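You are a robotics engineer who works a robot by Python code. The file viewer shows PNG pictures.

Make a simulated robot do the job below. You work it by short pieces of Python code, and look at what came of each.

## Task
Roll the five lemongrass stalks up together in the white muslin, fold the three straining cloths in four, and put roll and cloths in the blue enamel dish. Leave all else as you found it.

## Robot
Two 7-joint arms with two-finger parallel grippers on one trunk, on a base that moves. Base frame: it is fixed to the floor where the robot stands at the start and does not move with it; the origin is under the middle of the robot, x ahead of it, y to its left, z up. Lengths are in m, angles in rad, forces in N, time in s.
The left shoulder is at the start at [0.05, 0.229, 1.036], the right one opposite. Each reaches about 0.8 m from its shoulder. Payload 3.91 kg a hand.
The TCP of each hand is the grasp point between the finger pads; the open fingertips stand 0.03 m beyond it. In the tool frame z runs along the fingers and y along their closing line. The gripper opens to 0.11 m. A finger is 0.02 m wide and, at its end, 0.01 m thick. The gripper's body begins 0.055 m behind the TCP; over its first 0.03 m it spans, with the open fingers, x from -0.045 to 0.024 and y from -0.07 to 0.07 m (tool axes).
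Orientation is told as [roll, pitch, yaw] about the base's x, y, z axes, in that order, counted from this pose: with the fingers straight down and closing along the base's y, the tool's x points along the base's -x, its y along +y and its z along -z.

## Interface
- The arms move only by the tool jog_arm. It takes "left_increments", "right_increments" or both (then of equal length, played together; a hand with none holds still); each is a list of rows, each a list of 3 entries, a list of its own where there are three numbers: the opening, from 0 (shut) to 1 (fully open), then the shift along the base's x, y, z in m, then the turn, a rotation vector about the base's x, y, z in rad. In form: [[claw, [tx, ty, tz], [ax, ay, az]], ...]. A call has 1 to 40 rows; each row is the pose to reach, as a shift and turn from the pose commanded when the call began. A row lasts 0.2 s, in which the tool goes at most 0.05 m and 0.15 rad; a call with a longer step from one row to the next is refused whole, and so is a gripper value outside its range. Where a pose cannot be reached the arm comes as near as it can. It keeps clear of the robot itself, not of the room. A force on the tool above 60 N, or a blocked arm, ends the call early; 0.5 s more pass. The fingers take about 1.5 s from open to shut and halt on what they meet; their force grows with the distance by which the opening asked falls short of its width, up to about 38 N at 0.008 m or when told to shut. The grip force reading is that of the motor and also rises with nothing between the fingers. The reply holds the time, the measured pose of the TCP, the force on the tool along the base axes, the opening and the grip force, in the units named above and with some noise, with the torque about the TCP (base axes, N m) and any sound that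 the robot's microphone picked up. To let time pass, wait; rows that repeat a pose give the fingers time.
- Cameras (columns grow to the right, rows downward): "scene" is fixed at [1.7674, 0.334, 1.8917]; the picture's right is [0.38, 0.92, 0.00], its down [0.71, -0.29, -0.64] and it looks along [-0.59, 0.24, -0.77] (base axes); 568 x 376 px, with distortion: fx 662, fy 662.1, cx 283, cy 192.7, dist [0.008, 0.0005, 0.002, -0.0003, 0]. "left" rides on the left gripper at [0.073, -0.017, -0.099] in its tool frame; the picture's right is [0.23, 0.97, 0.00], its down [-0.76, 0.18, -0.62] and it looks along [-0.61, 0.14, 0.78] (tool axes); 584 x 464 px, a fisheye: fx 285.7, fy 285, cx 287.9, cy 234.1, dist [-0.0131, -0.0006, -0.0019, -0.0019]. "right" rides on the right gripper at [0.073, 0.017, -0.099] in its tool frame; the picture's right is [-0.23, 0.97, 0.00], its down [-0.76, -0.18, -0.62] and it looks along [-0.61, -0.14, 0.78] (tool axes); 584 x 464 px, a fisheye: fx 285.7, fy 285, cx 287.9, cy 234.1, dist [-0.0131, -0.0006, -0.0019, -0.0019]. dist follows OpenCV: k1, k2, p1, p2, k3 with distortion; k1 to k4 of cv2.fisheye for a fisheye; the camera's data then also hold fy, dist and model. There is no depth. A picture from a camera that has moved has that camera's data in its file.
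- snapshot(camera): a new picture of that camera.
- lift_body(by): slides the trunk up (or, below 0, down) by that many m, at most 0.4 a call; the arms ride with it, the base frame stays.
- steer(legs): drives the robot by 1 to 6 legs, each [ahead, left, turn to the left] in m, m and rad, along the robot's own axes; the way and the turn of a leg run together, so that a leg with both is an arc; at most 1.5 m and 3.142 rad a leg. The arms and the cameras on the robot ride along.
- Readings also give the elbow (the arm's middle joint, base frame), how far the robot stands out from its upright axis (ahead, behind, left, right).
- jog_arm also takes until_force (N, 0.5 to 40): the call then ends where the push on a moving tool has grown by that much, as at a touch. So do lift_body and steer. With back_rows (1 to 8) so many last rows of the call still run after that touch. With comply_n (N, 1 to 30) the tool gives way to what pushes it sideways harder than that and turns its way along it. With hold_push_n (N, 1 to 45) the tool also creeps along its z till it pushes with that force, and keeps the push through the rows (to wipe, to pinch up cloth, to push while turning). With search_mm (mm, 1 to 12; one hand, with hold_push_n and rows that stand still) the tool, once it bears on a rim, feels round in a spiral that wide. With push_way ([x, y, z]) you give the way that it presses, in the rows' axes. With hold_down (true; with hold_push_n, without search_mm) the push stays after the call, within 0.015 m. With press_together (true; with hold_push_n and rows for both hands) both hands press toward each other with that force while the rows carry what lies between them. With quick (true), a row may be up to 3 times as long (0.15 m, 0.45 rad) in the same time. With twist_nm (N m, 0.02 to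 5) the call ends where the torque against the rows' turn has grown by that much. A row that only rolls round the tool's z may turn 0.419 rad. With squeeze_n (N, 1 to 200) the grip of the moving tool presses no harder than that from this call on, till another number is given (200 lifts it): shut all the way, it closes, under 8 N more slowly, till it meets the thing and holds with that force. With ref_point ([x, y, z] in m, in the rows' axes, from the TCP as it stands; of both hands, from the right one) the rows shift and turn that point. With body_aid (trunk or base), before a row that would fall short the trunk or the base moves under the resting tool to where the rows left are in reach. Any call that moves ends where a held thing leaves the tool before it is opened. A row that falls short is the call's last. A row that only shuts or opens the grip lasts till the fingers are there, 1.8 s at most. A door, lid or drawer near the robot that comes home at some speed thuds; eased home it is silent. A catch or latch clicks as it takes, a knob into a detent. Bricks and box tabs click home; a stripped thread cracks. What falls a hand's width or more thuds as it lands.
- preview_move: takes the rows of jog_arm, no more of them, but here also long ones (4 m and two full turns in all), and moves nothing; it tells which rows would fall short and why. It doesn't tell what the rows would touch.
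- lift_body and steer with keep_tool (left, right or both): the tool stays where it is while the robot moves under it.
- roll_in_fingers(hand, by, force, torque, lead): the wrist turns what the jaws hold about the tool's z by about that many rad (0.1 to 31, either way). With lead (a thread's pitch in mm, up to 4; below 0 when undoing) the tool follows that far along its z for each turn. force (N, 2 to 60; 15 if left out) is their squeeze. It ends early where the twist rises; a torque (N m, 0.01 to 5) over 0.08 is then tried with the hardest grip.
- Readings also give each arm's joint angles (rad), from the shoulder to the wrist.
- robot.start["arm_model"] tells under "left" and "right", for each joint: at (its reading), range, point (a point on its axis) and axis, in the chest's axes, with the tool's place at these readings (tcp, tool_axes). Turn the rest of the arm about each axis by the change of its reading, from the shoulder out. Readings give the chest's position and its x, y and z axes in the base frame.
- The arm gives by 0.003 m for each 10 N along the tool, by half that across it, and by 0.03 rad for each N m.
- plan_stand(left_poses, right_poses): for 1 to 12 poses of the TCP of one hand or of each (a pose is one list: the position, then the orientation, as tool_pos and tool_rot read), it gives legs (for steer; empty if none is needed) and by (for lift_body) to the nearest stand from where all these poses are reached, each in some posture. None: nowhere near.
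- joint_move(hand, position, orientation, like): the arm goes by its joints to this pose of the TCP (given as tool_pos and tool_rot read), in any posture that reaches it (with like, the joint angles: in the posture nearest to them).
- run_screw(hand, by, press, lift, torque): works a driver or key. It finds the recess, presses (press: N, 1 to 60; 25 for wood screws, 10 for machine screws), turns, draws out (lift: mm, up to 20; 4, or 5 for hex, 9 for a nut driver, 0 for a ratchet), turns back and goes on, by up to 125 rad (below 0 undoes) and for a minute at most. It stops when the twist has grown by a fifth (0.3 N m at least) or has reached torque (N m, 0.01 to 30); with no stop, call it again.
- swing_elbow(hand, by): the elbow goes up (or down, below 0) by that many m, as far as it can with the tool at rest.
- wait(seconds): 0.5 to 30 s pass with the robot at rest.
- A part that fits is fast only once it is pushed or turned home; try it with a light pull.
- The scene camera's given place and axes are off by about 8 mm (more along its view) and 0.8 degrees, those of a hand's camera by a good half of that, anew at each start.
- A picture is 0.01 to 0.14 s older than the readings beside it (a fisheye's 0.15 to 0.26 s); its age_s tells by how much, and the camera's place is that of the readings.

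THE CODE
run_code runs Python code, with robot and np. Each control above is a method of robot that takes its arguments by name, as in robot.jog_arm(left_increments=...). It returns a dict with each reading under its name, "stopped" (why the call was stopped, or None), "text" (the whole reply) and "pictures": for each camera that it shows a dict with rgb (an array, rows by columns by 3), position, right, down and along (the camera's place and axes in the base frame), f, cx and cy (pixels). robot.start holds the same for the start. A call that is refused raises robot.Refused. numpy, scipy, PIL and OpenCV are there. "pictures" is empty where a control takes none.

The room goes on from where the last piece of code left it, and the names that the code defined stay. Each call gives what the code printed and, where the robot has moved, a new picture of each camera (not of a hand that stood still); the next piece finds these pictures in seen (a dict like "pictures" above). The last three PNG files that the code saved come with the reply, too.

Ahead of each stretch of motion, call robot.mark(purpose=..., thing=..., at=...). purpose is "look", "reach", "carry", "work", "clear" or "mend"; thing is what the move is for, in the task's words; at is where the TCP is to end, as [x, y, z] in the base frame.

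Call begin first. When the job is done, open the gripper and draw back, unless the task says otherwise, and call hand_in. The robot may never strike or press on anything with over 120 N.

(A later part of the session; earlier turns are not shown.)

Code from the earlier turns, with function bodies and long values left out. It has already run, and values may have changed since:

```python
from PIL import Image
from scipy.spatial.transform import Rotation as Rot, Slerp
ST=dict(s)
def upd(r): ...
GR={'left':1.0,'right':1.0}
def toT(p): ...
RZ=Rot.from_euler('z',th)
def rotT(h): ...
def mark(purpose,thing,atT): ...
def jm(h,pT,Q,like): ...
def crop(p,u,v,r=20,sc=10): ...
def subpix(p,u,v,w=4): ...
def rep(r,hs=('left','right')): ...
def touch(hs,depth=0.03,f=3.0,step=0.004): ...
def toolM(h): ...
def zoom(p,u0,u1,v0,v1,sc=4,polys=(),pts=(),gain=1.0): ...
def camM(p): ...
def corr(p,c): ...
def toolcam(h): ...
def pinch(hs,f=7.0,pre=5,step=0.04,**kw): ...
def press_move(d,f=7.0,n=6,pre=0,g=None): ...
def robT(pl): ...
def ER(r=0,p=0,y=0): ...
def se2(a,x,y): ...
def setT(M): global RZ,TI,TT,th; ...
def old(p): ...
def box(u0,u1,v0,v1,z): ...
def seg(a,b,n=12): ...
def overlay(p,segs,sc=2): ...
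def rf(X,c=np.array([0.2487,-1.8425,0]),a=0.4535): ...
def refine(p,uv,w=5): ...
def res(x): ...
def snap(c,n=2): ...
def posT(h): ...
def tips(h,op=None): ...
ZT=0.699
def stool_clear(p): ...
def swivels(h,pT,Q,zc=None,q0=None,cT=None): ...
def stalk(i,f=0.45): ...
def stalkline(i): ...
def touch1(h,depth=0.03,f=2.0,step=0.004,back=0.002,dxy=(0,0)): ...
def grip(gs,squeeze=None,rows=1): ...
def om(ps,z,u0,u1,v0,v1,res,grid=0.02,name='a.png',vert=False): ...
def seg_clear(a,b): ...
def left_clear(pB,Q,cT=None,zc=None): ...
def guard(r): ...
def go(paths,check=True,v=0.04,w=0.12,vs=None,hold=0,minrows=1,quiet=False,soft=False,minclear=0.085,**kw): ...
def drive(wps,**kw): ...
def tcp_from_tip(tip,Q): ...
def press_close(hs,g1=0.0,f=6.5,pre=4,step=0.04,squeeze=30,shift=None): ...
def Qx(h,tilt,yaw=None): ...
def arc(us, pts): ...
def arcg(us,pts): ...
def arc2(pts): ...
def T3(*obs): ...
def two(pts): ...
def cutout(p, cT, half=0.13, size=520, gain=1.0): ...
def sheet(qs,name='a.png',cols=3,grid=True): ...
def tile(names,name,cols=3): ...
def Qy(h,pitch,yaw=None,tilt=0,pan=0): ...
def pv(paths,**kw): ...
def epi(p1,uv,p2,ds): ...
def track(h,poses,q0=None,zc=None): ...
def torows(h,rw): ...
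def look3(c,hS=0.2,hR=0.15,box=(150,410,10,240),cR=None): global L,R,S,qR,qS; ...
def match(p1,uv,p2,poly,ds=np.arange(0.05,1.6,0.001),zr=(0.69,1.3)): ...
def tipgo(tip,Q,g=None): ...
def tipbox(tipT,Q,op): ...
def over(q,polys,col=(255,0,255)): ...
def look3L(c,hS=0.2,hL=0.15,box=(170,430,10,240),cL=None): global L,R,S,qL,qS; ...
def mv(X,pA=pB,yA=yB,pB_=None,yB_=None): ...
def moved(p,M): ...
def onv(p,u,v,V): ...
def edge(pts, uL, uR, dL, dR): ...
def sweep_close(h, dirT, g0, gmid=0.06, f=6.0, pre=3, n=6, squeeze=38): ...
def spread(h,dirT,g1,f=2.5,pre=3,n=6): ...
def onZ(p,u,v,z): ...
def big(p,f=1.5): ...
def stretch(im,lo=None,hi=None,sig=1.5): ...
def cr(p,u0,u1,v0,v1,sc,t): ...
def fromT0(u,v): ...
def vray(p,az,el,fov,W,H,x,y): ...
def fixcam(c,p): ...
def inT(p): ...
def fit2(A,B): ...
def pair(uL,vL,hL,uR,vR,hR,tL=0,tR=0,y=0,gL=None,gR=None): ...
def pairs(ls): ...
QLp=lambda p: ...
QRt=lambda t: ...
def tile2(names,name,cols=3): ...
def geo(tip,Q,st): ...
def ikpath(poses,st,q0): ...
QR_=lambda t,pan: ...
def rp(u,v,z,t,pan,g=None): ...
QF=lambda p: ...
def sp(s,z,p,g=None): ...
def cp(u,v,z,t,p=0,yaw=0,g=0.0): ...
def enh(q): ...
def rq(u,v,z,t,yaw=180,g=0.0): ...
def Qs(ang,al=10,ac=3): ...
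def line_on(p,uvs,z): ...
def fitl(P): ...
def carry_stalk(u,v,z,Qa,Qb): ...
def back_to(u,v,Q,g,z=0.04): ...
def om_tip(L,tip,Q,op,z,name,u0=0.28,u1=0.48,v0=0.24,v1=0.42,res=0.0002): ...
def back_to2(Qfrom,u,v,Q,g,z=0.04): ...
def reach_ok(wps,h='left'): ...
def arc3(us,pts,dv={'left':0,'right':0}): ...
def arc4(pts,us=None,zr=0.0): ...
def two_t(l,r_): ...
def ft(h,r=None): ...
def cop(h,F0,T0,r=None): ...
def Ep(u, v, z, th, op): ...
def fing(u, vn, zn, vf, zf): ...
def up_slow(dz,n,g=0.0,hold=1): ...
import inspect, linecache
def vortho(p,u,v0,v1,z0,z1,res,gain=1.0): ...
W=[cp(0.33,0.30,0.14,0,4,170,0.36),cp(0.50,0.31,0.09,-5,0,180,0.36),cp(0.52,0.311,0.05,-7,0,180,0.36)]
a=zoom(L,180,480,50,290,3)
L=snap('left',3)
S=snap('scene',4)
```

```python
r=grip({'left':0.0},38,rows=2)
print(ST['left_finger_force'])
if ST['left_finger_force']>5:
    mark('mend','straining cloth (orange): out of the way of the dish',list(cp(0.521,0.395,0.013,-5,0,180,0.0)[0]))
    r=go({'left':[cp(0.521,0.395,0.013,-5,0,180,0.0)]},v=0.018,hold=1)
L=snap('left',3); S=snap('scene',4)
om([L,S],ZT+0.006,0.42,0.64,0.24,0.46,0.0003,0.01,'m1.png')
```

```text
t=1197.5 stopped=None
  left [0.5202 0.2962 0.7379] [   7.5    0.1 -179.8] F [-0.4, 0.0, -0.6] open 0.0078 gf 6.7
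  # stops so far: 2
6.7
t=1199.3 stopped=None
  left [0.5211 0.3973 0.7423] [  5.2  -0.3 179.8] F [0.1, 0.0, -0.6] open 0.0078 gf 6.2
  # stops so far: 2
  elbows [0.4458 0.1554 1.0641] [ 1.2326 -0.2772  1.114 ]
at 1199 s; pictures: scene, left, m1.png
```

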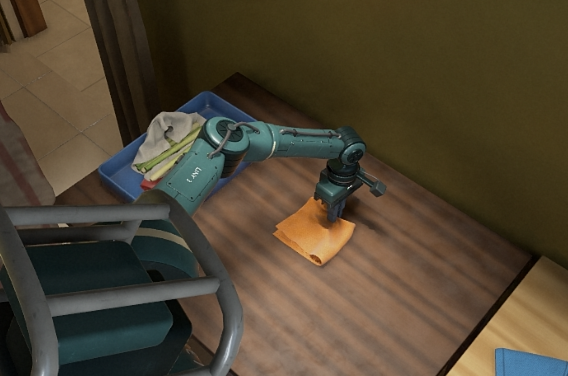

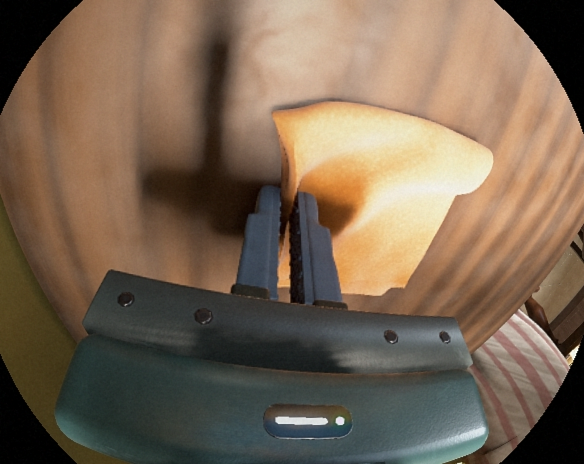

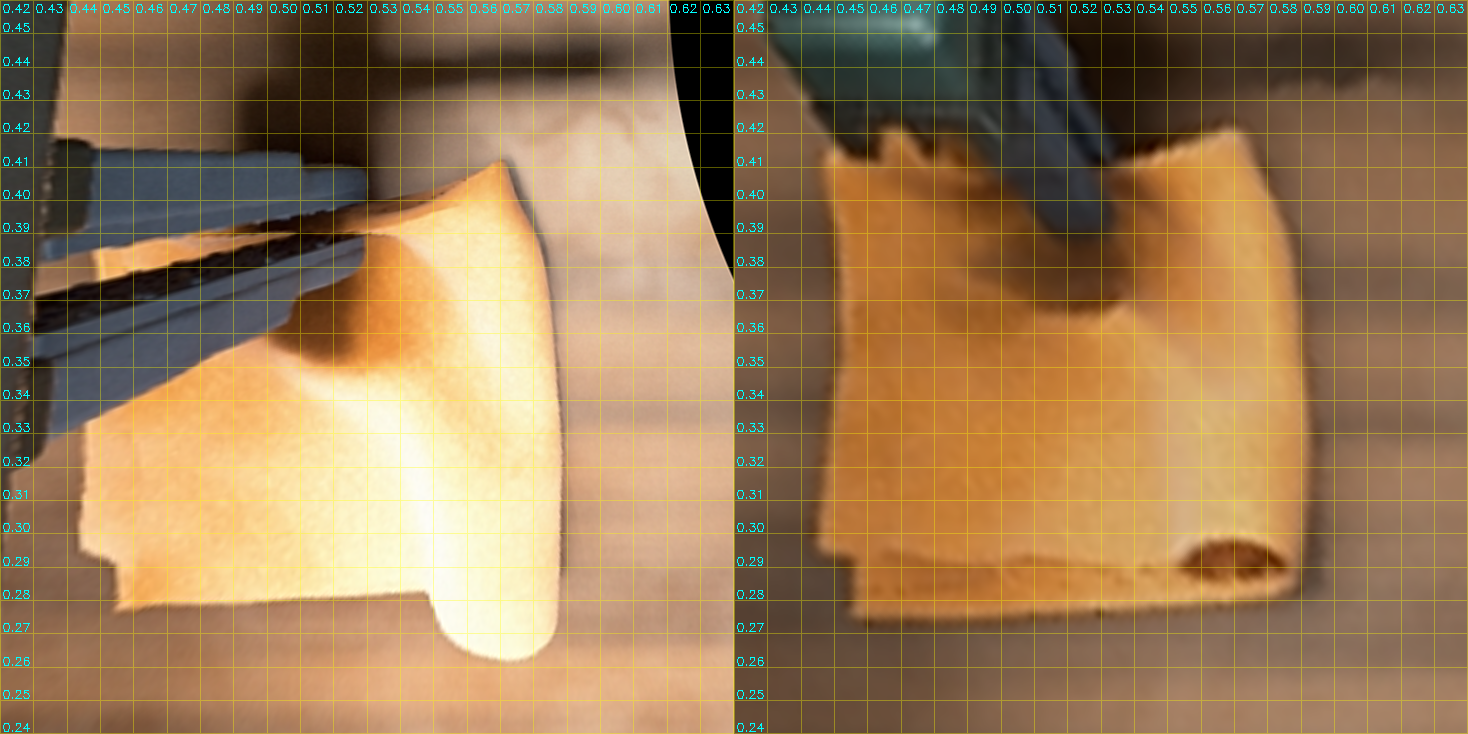

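```python
mark('clear','straining cloth (orange)',[0.52,0.43,0.79])
r=go({'left':[cp(0.521,0.401,0.015,-4,0,180,0.2)]},minrows=3,hold=1,squeeze_n=200,quiet=True)
W=[cp(0.521,0.412,0.019,-2,0,180,0.2),cp(0.521,0.437,0.019,3,0,180,0.2),cp(0.515,0.44,0.05,5,0,178,0.22),cp(0.42,0.37,0.11,3,0,140,0.28),cp(0.285,0.295,0.11,0,5,95,0.3),cp(0.268,0.288,0.085,0,6,92.5,0.3)]
pv({'left':W})
r=go({'left':W[:3]},vs=[0.01,0.01,0.02],quiet=True)
mark('reach','the blue enamel dish',list(cp(0.268,0.288,0.042,0,6,92.5,0.3)[0]))
r=go({'left':W[3:]},vs=[0.04,0.04,0.02],w=0.14,hold=1)
L=snap('left',4); S=snap('scene',4)
om([S],ZT+0.006,0.42,0.64,0.24,0.46,0.0003,0.01,'m2.png')
om([L,S],ZT+0.060,0.18,0.34,0.18,0.40,0.0003,0.01,'m1.png')
```

```text
16 rows; clear 0.13245025308128155 | every row is in reach
t=1205.1 stopped=None
  left [0.2713 0.2873 0.8131] [ 5.9 -0.3 92. ] F [-0.5, 0.0, -0.7] open 0.0316 gf 0.1
  # stops so far: 2
  elbows [0.3027 0.0292 1.1571] [ 1.2326 -0.2772  1.114 ]
at 1205 s; pictures: scene, left, m2.png, m1.png
```

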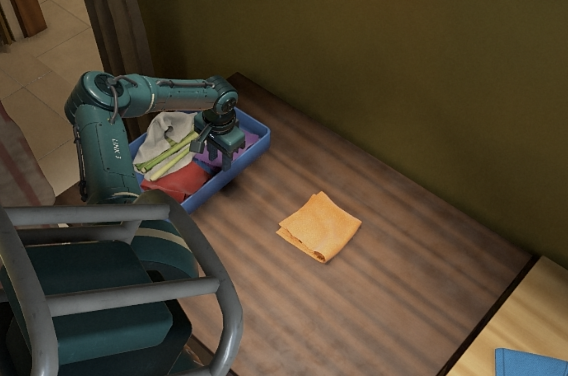

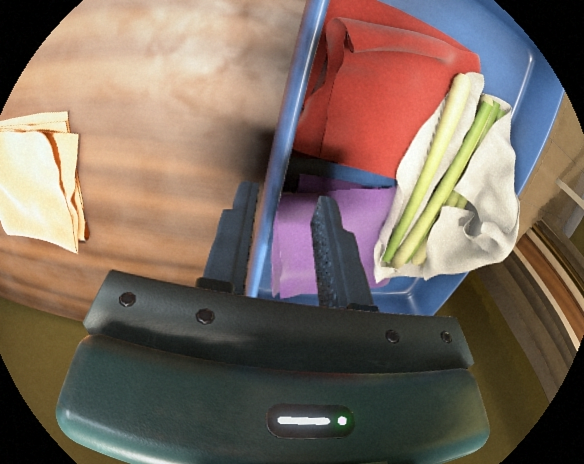

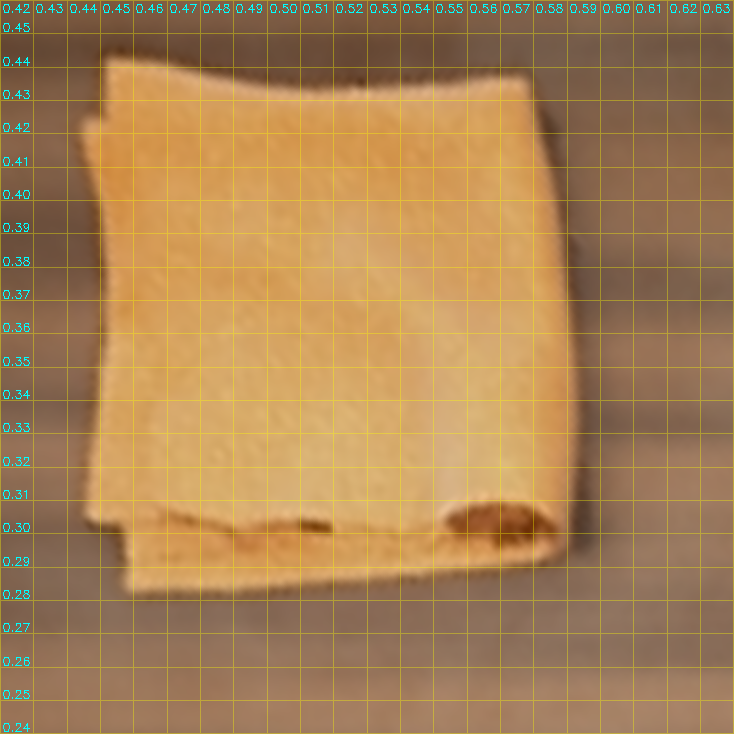

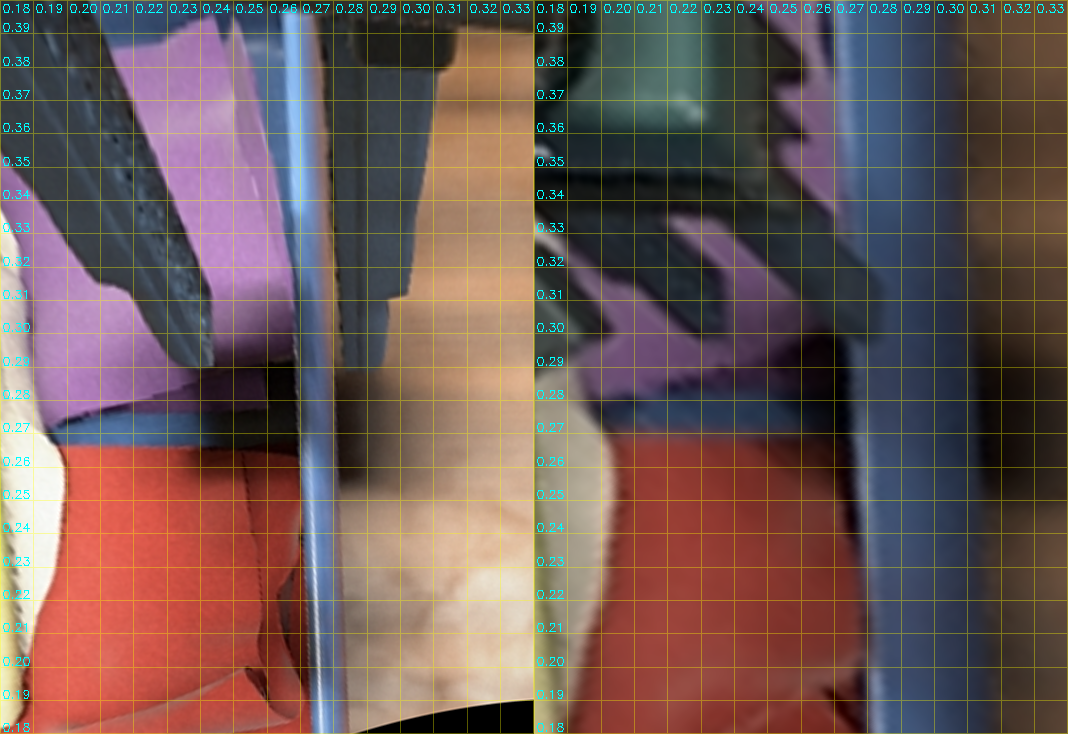

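```python
Sdish0=S
r=go({'left':[cp(0.273,0.285,0.068,0,1,92.5,0.24),cp(0.273,0.285,0.042,0,0,92.5,0.24)]},v=0.014,until_force=5)
r=grip({'left':0.0},25,rows=3)
r=upd(robot.jog_arm(left_increments=[[0.0,[0,0,0],[0,0,0]]]*3)); rep(r,['left']); print(ft('left'))
L=snap('left',3)
Image.fromarray(zoom(L,150,450,60,310,3)).save('m1.png')
```

```text
t=1207.3 stopped=None
  left [0.2727 0.2853 0.7709] [ 0.   0.1 92.4] F [-0.3, 0.0, -0.8] open 0.0266 gf 0.1
  # stops so far: 2
  elbows [0.3138 0.0496 1.1419] [ 1.2326 -0.2772  1.114 ]
t=1208.8 stopped=None
  left [0.2724 0.2851 0.7709] [ 0.2  0.1 92.7] F [-1.3, -2.4, -0.6] open 0.0059 gf 22.7
  # stops so far: 2
t=1209.5 stopped=None
  left [0.2724 0.2851 0.7709] [ 0.2  0.1 92.7] F [-1.1, -2.4, -0.7] open 0.0059 gf 22.4
  # stops so far: 2
(array([-2.2969, -1.3016, -0.7   ]), array([-0.0095, -0.0302,  0.08  ]))
at 1210 s; pictures: scene, left, m1.png
```

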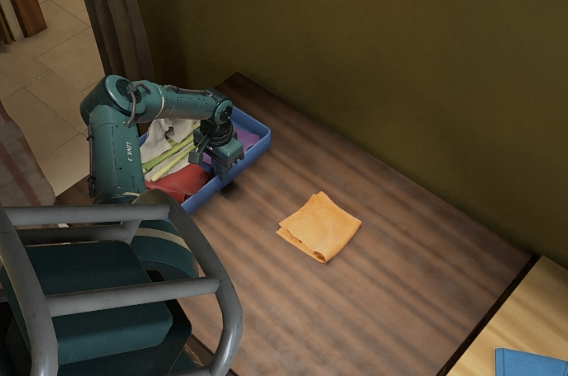

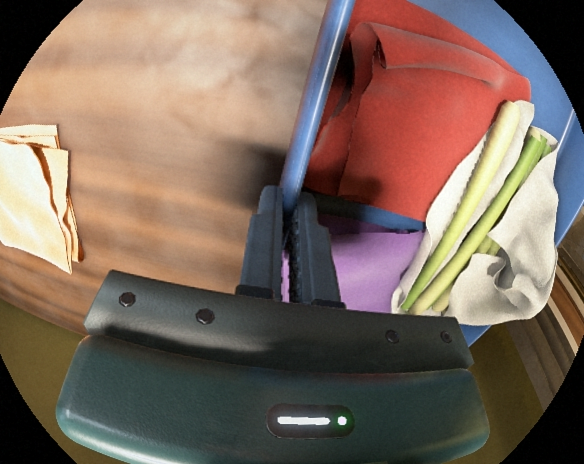

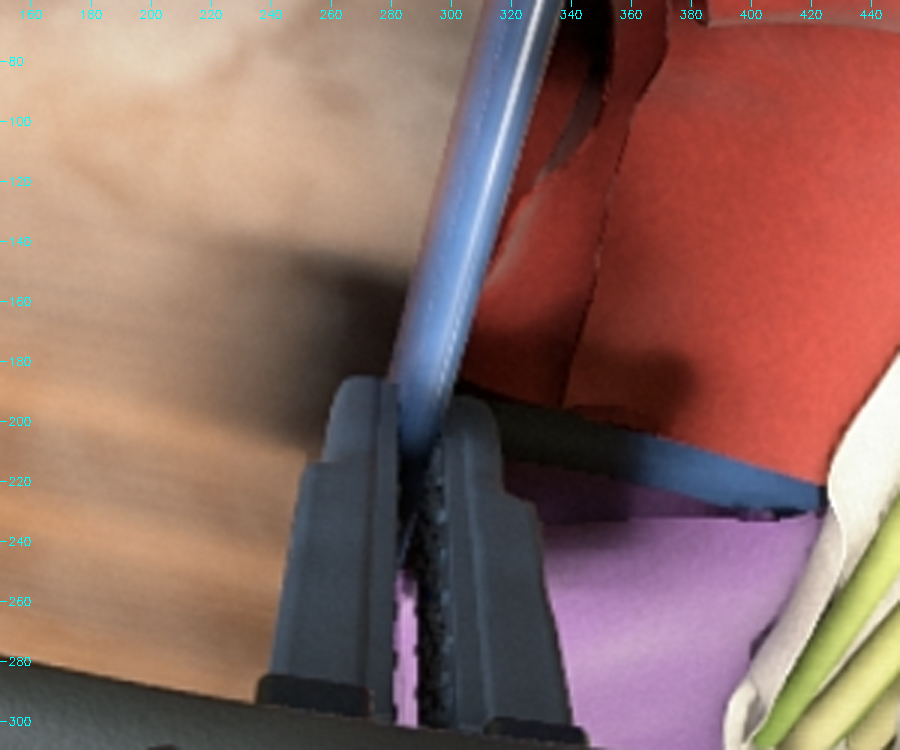

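```python
def dg(cu,cv,th_,z=0.043,g=0.0):
    a=np.radians(th_); Gp=np.array([cu,cv])+np.array([[np.cos(a),-np.sin(a)],[np.sin(a),np.cos(a)]])@np.array([0.1105,0.008])
    return cp(Gp[0],Gp[1],z,0,0,92.5+th_,g)
W1=[dg(0.182,0.262,9),dg(0.205,0.245,20),dg(0.232,0.228,32),dg(0.26,0.212,45)]
W2=[dg(0.297,0.192,58),dg(0.335,0.175,70),dg(0.38,0.16,80),dg(0.44,0.151,87.5),dg(0.70,0.15,87.5)]
pv({'left':W1+W2},v=0.02,w=0.08)
mark('mend','the blue enamel dish: to where both hands reach',list(W2[-1][0]))
r=go({'left':W1},v=0.02,w=0.08)
print(ft('left'))
S=snap('scene',4)
om([S],ZT+0.057,0.0,0.7,-0.05,0.5,0.0006,0.05,'m1.png')
```

```text
34 rows; clear 0.13900668870750277 | every row is in reach
t=1212.0 stopped=None
  left [0.333  0.2965 0.772 ] [ -0.4  -0.4 136.3] F [-2.6, 0.9, 1.1] open 0.0148 gf 25.4
  # stops so far: 2
  elbows [0.3164 0.0551 1.1431] [ 1.2326 -0.2772  1.114 ]
(array([-1.5808,  2.2519,  1.1   ]), array([-0.15  , -0.0027, -0.55  ]))
at 1212 s; pictures: scene, left, m1.png
```

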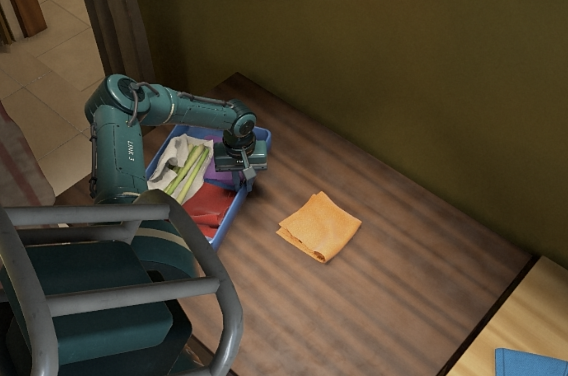

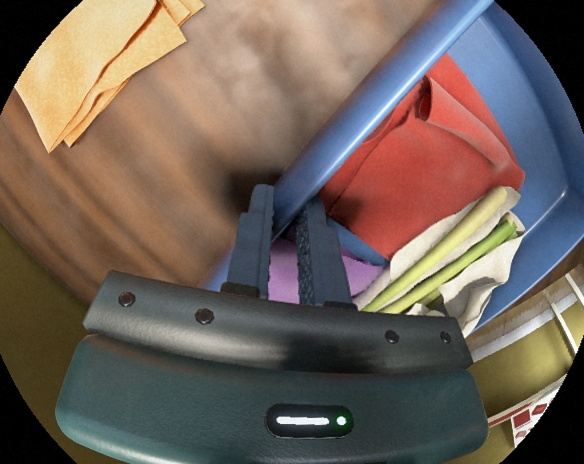

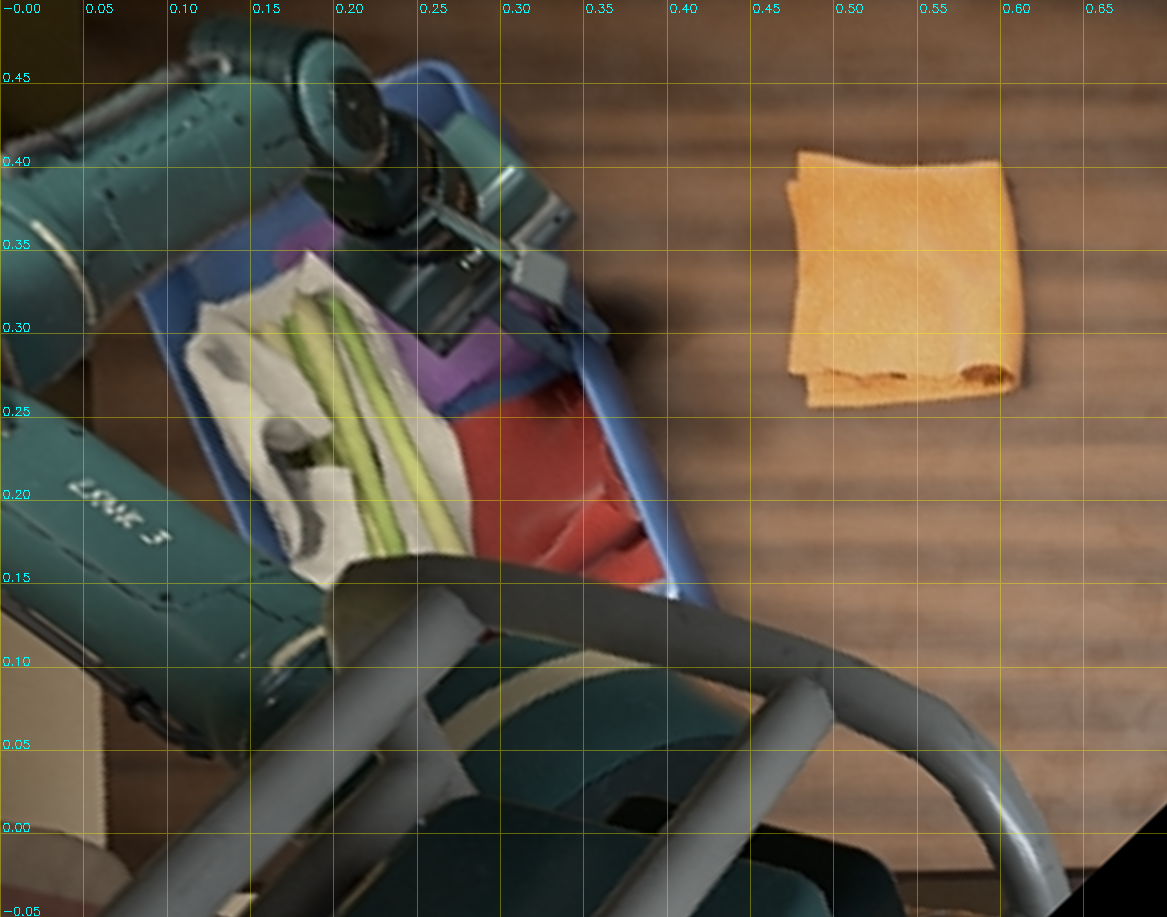

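```python
W=[dg(0.268,0.203,48),dg(0.29,0.185,58),dg(0.32,0.165,72)]
r=go({'left':W},v=0.012,w=0.06,squeeze_n=200,hold=2)
print(ft('left'))
S=snap('scene',4); L=snap('left',3)
om([S,L],ZT+0.06,0.1,0.65,-0.05,0.45,0.0007,0.05,'m1.png')
```

```text
t=1214.7 stopped=None
  left [0.3464 0.2725 0.7715] [  0.1   0.1 164.7] F [-1.8, 0.4, -1.6] open 0.0073 gf 28.8
  # stops so far: 2
  elbows [0.3088 0.0409 1.1499] [ 1.2326 -0.2772  1.114 ]
(array([-1.225 ,  1.3782, -1.6   ]), array([ 0.0829,  0.0635, -0.54  ]))
at 1216 s; pictures: scene, left, m1.png
```

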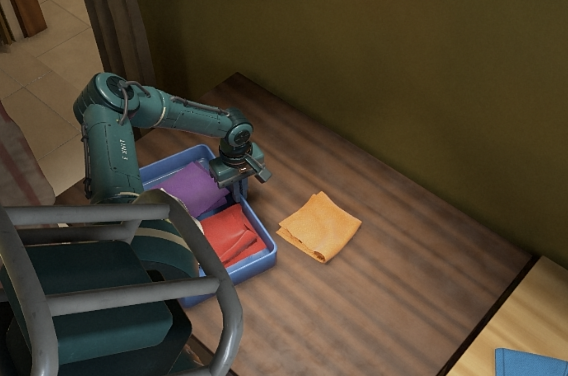

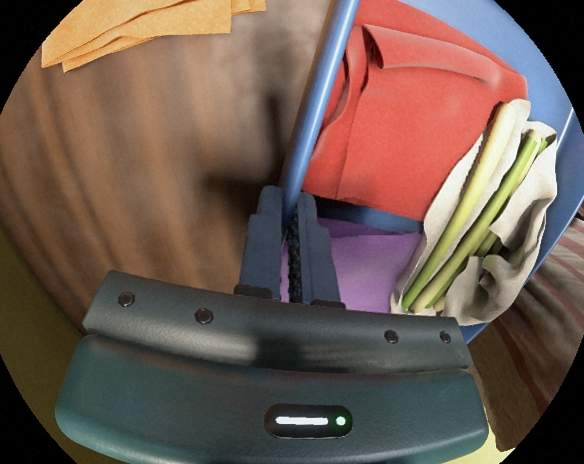

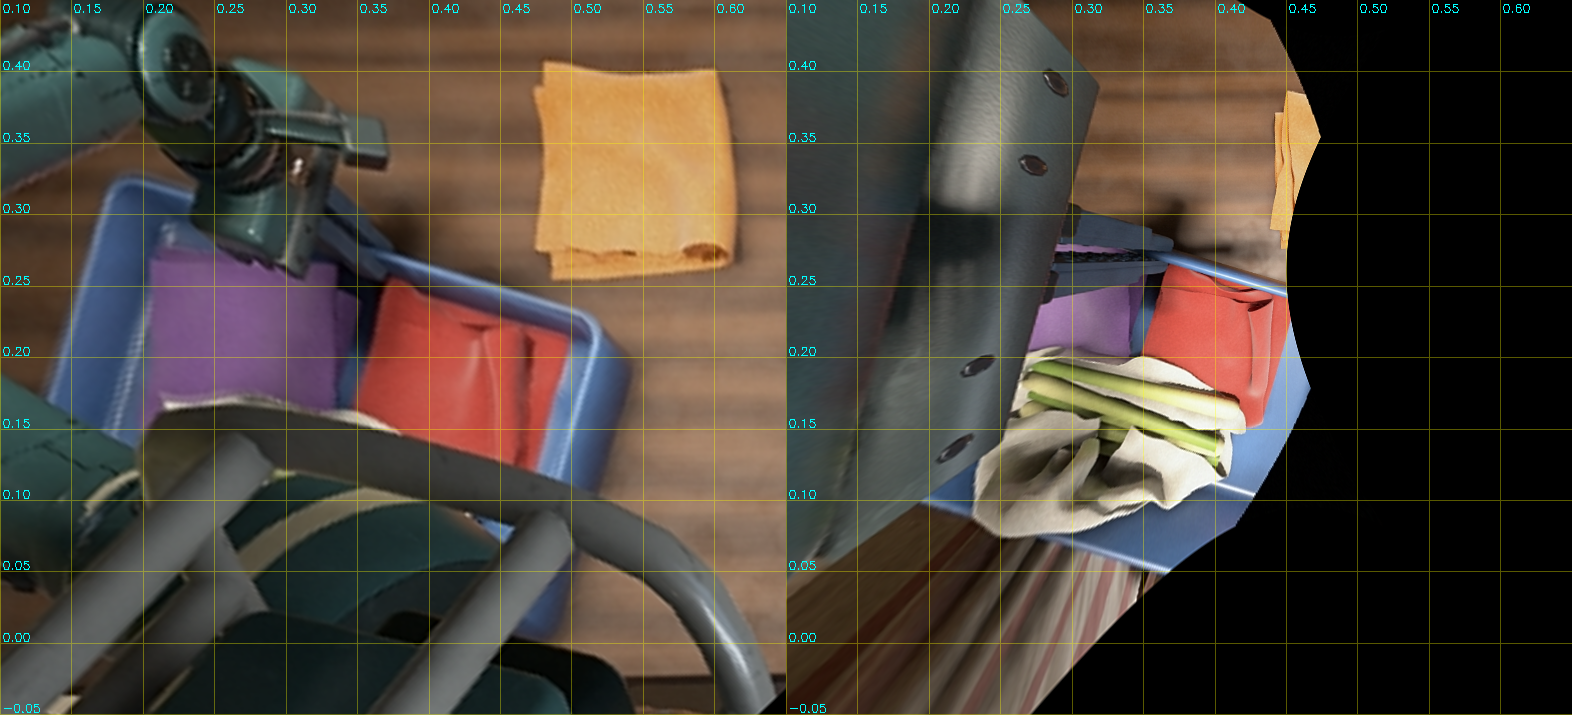

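```python
W=[dg(0.345,0.157,81),dg(0.385,0.151,89),dg(0.45,0.149,89.5),dg(0.70,0.149,89.5)]
r=go({'left':W},vs=[0.013,0.015,0.02,0.022],w=0.06,hold=2)
print(ft('left'))
S=snap('scene',4); L=snap('left',3)
om([S,L],ZT+0.06,0.42,0.95,-0.05,0.45,0.0007,0.05,'m1.png')
```

```text
t=1220.4 stopped=None
  left [0.6936 0.2592 0.7717] [  -0.4    0.1 -177.1] F [-0.7, -0.4, -3.0] open 0.0059 gf 23.7
  # stops so far: 2
  elbows [0.4367 0.1547 1.079 ] [ 1.2326 -0.2772  1.114 ]
(array([-0.8017,  0.0856, -3.    ]), array([ 0.277,  0.059, -0.14 ]))
at 1220 s; pictures: scene, left, m1.png
```

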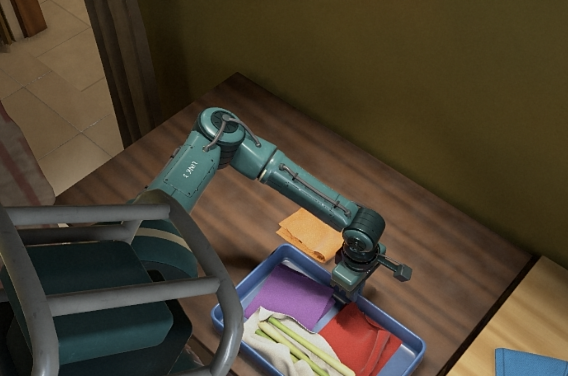

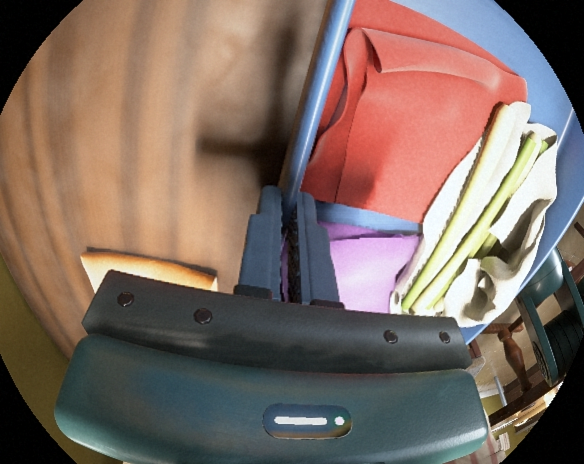

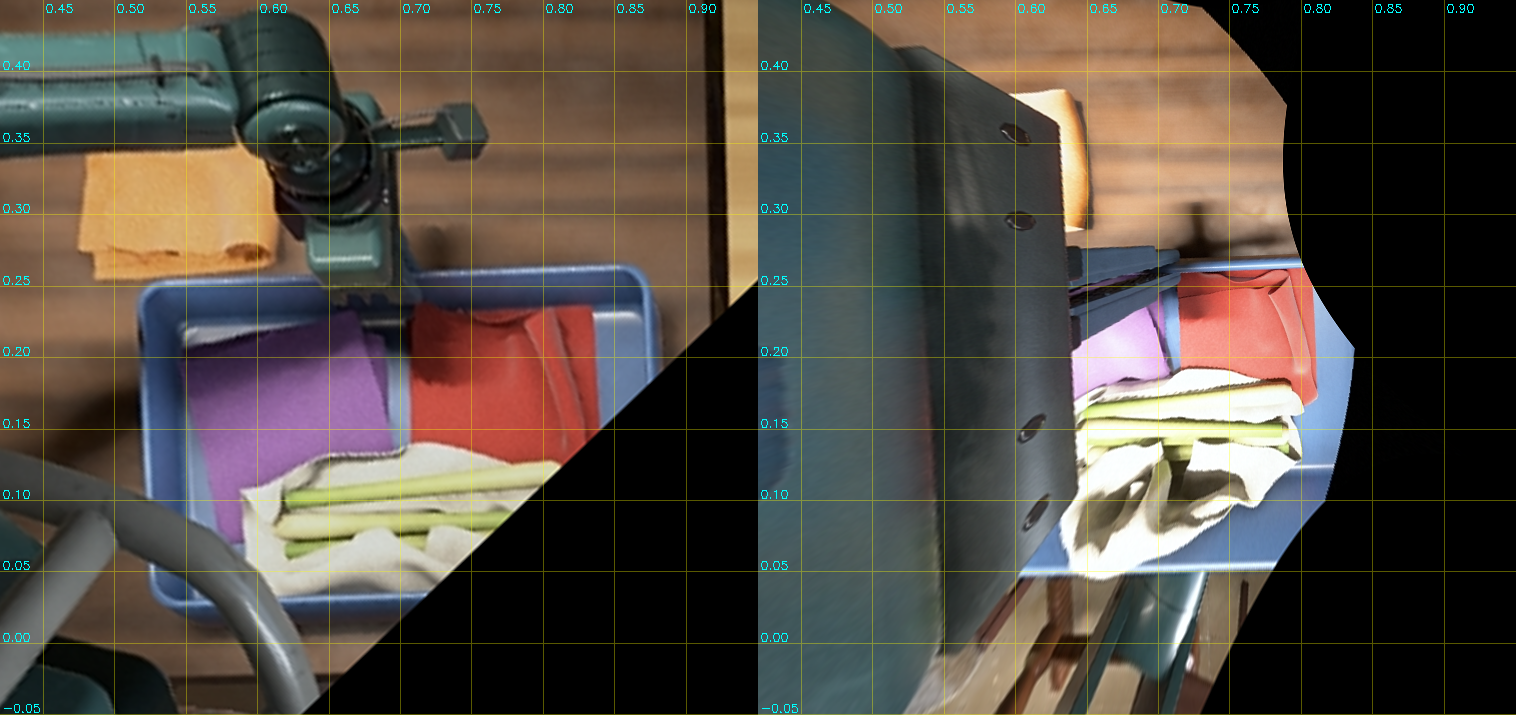

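```python
r=go({'left':[dg(0.70,0.151,87.3,0.042)]},v=0.01,w=0.03,quiet=True)
mark('clear','the blue enamel dish',[0.66,0.16,0.88])
Gp=posT('left'); print(Gp,rotT('left'))
r=go({'left':[cp(Gp[0],Gp[1],0.042,0,0,179.8,0.22)]},minrows=3,hold=1,quiet=True)
W=[cp(Gp[0],Gp[1],0.08,0,0,178,0.26),cp(0.675,0.20,0.135,0,0,135,0.35),cp(0.66,0.14,0.15,0,0,90,0.4)]
r=go({'left':W},vs=[0.02,0.035,0.035],w=0.14)
r=drive([(0.7488,-0.2976,89.9)],keep_tool='left'); rep(r)
print(toT(ST['left_elbow']),ST['left_joint angles'],ST['right_joint angles'])
L=snap('left',6); R=snap('right',4); S=snap('scene',4)
om([L],ZT+0.02,0.50,0.90,0.0,0.28,0.00025,0.02,'m1.png')
```

```text
[0.6973 0.2622 0.7714] [   0.1146    0.2865 -179.4215]
t=1226.4 stopped=None
  left [0.66   0.14   0.8794] [ 0.2 -0.1 89.8] F [-0.4, 0.0, -1.0] open 0.0434 gf 0.1
  # stops so far: 2
  elbows [0.3662 0.1116 1.1219] [ 1.2326 -0.2772  1.114 ]
legs [[0.001, -0.024, 0.636]]
t=1232.3 stopped=None
  left [0.8202 0.5094 0.8787] [  0.4   0.  125.4] F [-0.3, -0.3, -1.0] open 0.0434 gf 0.0 elb [0.6641, 0.2551, 1.0922]
  right [0.9931 0.6922 0.8945] [   0.     0.  -144.4] F [0.9, 0.0, 0.4] open 0.0314 gf 0.1 elb [1.2919, 0.6889, 1.1139]
  # stops so far: 2
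base (array([ 0.7514, -0.3027]), np.float64(89.63943831878852)) [0.54, 0.3, 0.42, 0.46]
t=1232.3 stopped=None
  left [0.6613 0.1408 0.8787] [ 0.4 -0.  89.6] F [-0.3, -0.3, -1.0] open 0.0434 gf 0.0
  right [0.9036 0.1898 0.8963] [  0.    0.  179.8] F [0.9, 0.0, 0.4] open 0.0314 gf 0.1
  # stops so far: 2
[0.3858 0.0261 1.0922] [1.405, 0.534, -1.581, 1.766, 1.408, -1.513, 1.239] [1.484, 0.625, -1.616, 1.627, 1.494, -1.48, -0.565]
at 1232 s; pictures: scene, right, left, m1.png
```

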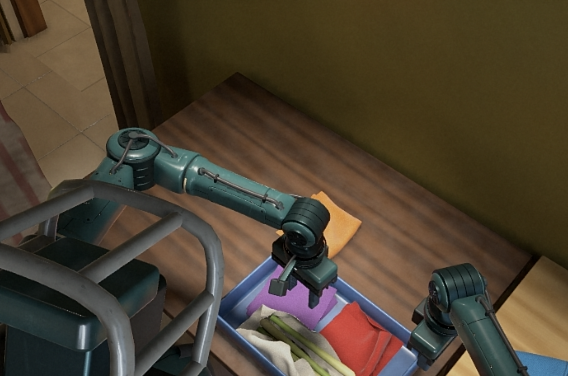

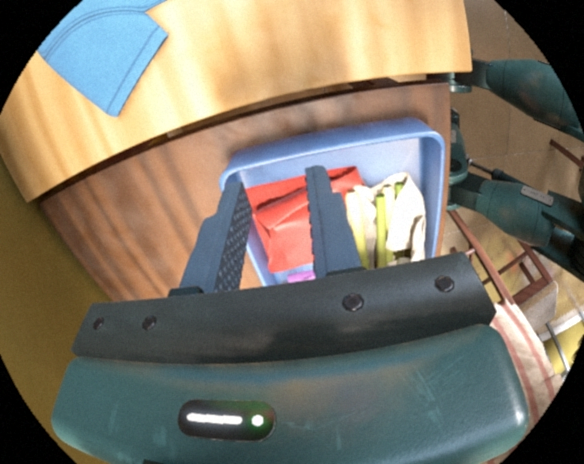

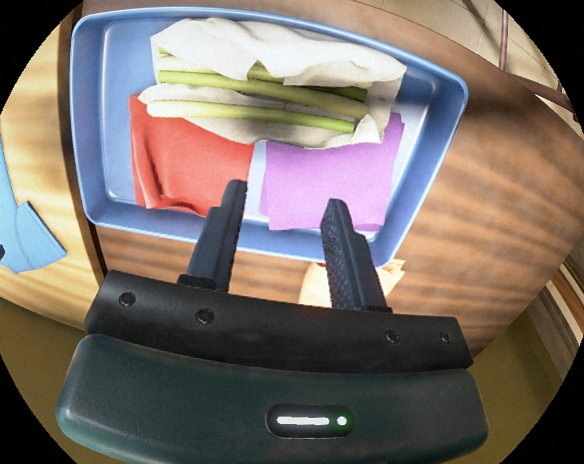

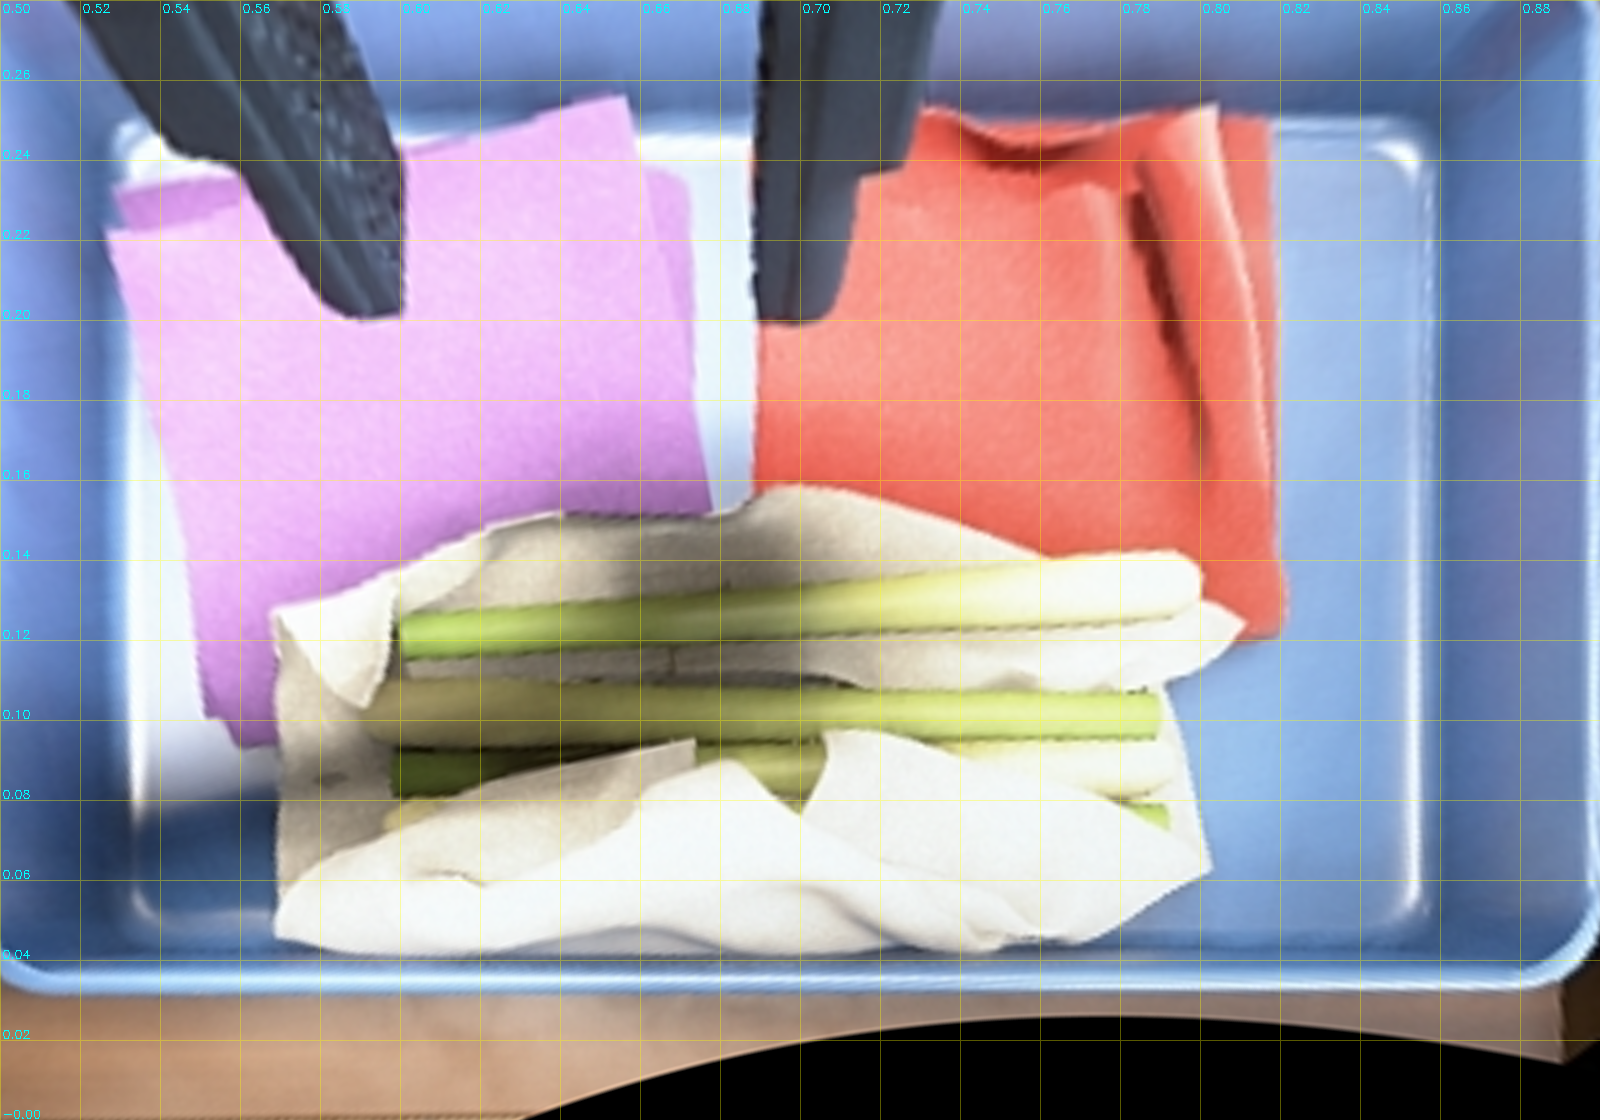

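```python
def tp(h,u,v,z,yaw,g=None,t=0,p=0): return tipgo([u,v,ZT+z],Qy(h,p,yaw,tilt=t),g)
P={'left':[tp('left',0.61,0.13,0.14,0,0.35),tp('left',0.565,0.11,0.11,-90,0.33)],
   'right':[tp('right',0.81,0.13,0.14,225,0.33),tp('right',0.735,0.085,0.062,270,0.33)]}
pv(P,w=0.14)
mark('mend','white muslin',list(P['right'][-1][0]))
r=go(P,w=0.14,hold=1)
L=snap('left',6); R=snap('right',6)
om([L,R],ZT+0.022,0.55,0.85,0.02,0.17,0.0002,0.01,'m1.png',vert=True)
print(ST['left_joint angles'],ST['right_joint angles'])
```

```text
24 rows; clear 0.1296165869763078 | every row is in reach
t=1237.6 stopped=None
  left [0.5654 0.1097 0.8396] [  0.1  -0.1 -90. ] F [-0.5, 0.0, -0.9] open 0.0372 gf 0.0
  right [0.7346 0.0845 0.7911] [  0.2   0.2 -90. ] F [1.2, 0.3, 0.6] open 0.0344 gf 0.2
  # stops so far: 2
  elbows [ 0.3081 -0.0266  1.1049] [1.0261 0.0469 1.06  ]
[1.443, 0.838, -1.773, 1.948, 1.381, -1.328, -1.995] [1.33, 0.199, -1.805, 1.658, 1.299, -1.321, -1.625]
at 1238 s; pictures: scene, right, left, m1.png
```

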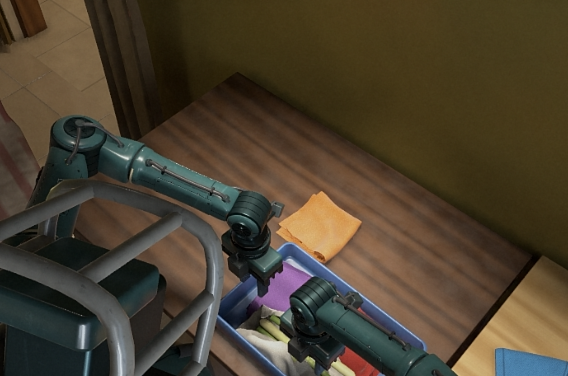

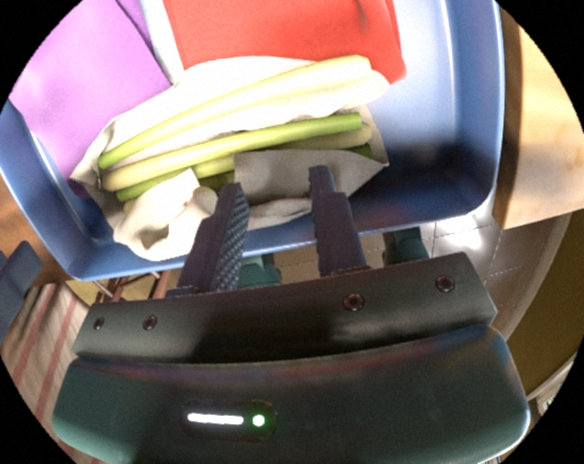

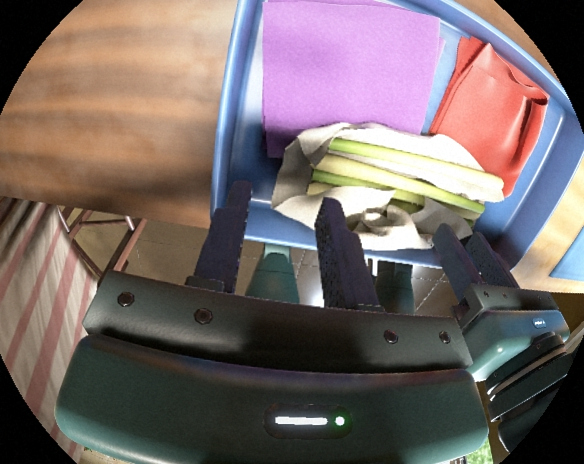

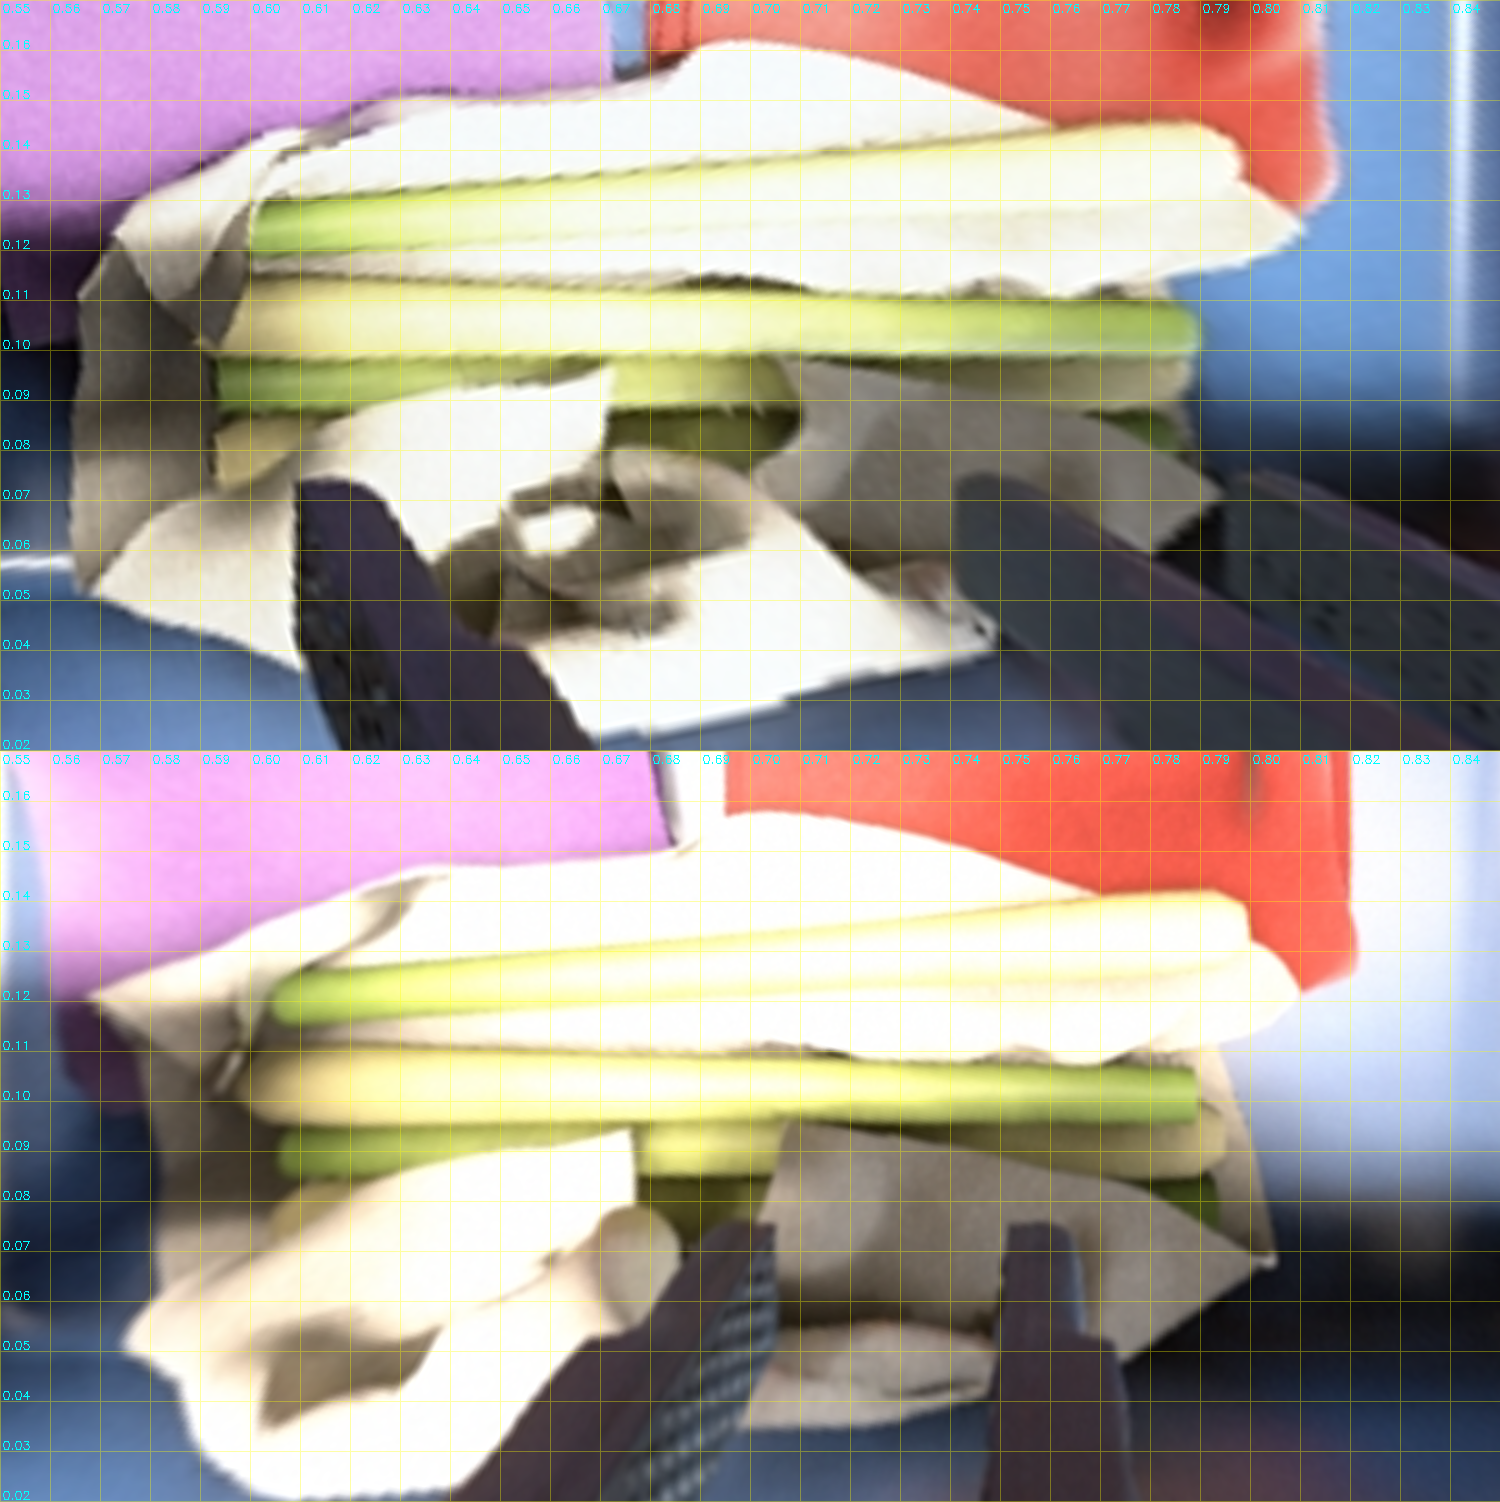

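```python
def tipz(h): return posT(h)[2]+RZ.inv().apply((RZ*Rot.identity()).apply([0,0,-0.03]))[2]-ZT
def pinch(hs,f=4.0,g_last=0.14,step=0.05,pre=3,squeeze=38):
    g0=max(GR[h] for h in hs); n=max(1,int(np.ceil((g0-g_last)/step))); inc={}
    for h in hs:
        inc[h+'_increments']=[[GR[h],[0,0,0],[0,0,0]]]*pre+[[GR[h]+(g_last-GR[h])*(i+1)/n,[0,0,0],[0,0,0]] for i in range(n)]+[[0.0,[0,0,0],[0,0,0]]]
    r=upd(robot.jog_arm(**inc,hold_push_n=f,squeeze_n=squeeze))
    for h in hs: GR[h]=0.0
    rep(r,hs); return r
r=go({'right':[tp('right',0.735,0.082,0.040,270,0.33)]},v=0.015,hold=1,quiet=True)
F0,T0=ft('right')
r=touch1('right',depth=0.024,f=2.0,step=0.003,back=0)
print('tip z',tipz('right'))
if tipz('right')>0.014:
    r=pinch(['right'],f=4.5)
    print('tip z',tipz('right'),cop('right',F0,T0))
R=snap('right',4); L=snap('left',4)
Image.fromarray(np.hstack([zoom(R,100,420,60,300,3,gain=1.3),zoom(L,260,520,100,340,3,gain=1.3)])).save('m1.png')
```

```text
t=1240.6 stopped=stopped in row 8 (right hand): the force on the tool changed by as much as was asked; the commanded pose now lies on the row's line, as far along as the tool got
  right [0.735  0.0815 0.7495] [ -0.2  -0.1 -90. ] F [0.6, 0.1, 1.9] open 0.0344 gf 0.0
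  # stops so far: 2
  # stopped in row 8 (right hand): the force on the tool changed by as much as was asked; the commanded pose now lies on the row's line, as far along as the tool got
tip z 0.020472848894019124
t=1243.7 stopped=None
  right [0.7349 0.0823 0.7494] [ -0.1   0.1 -90. ] F [1.8, -0.4, 5.7] open 0.0017 gf 37.7
  # stops so far: 2
tip z 0.020372848894019135 {'F': array([ 0.58, -0.91,  5.  ]), 'T': array([ 0.   ,  0.086, -0.01 ]), 'rv': np.float64(0.0055), 'ru': np.float64(-0.0207)}
at 1248 s; pictures: scene, right, m1.png
```

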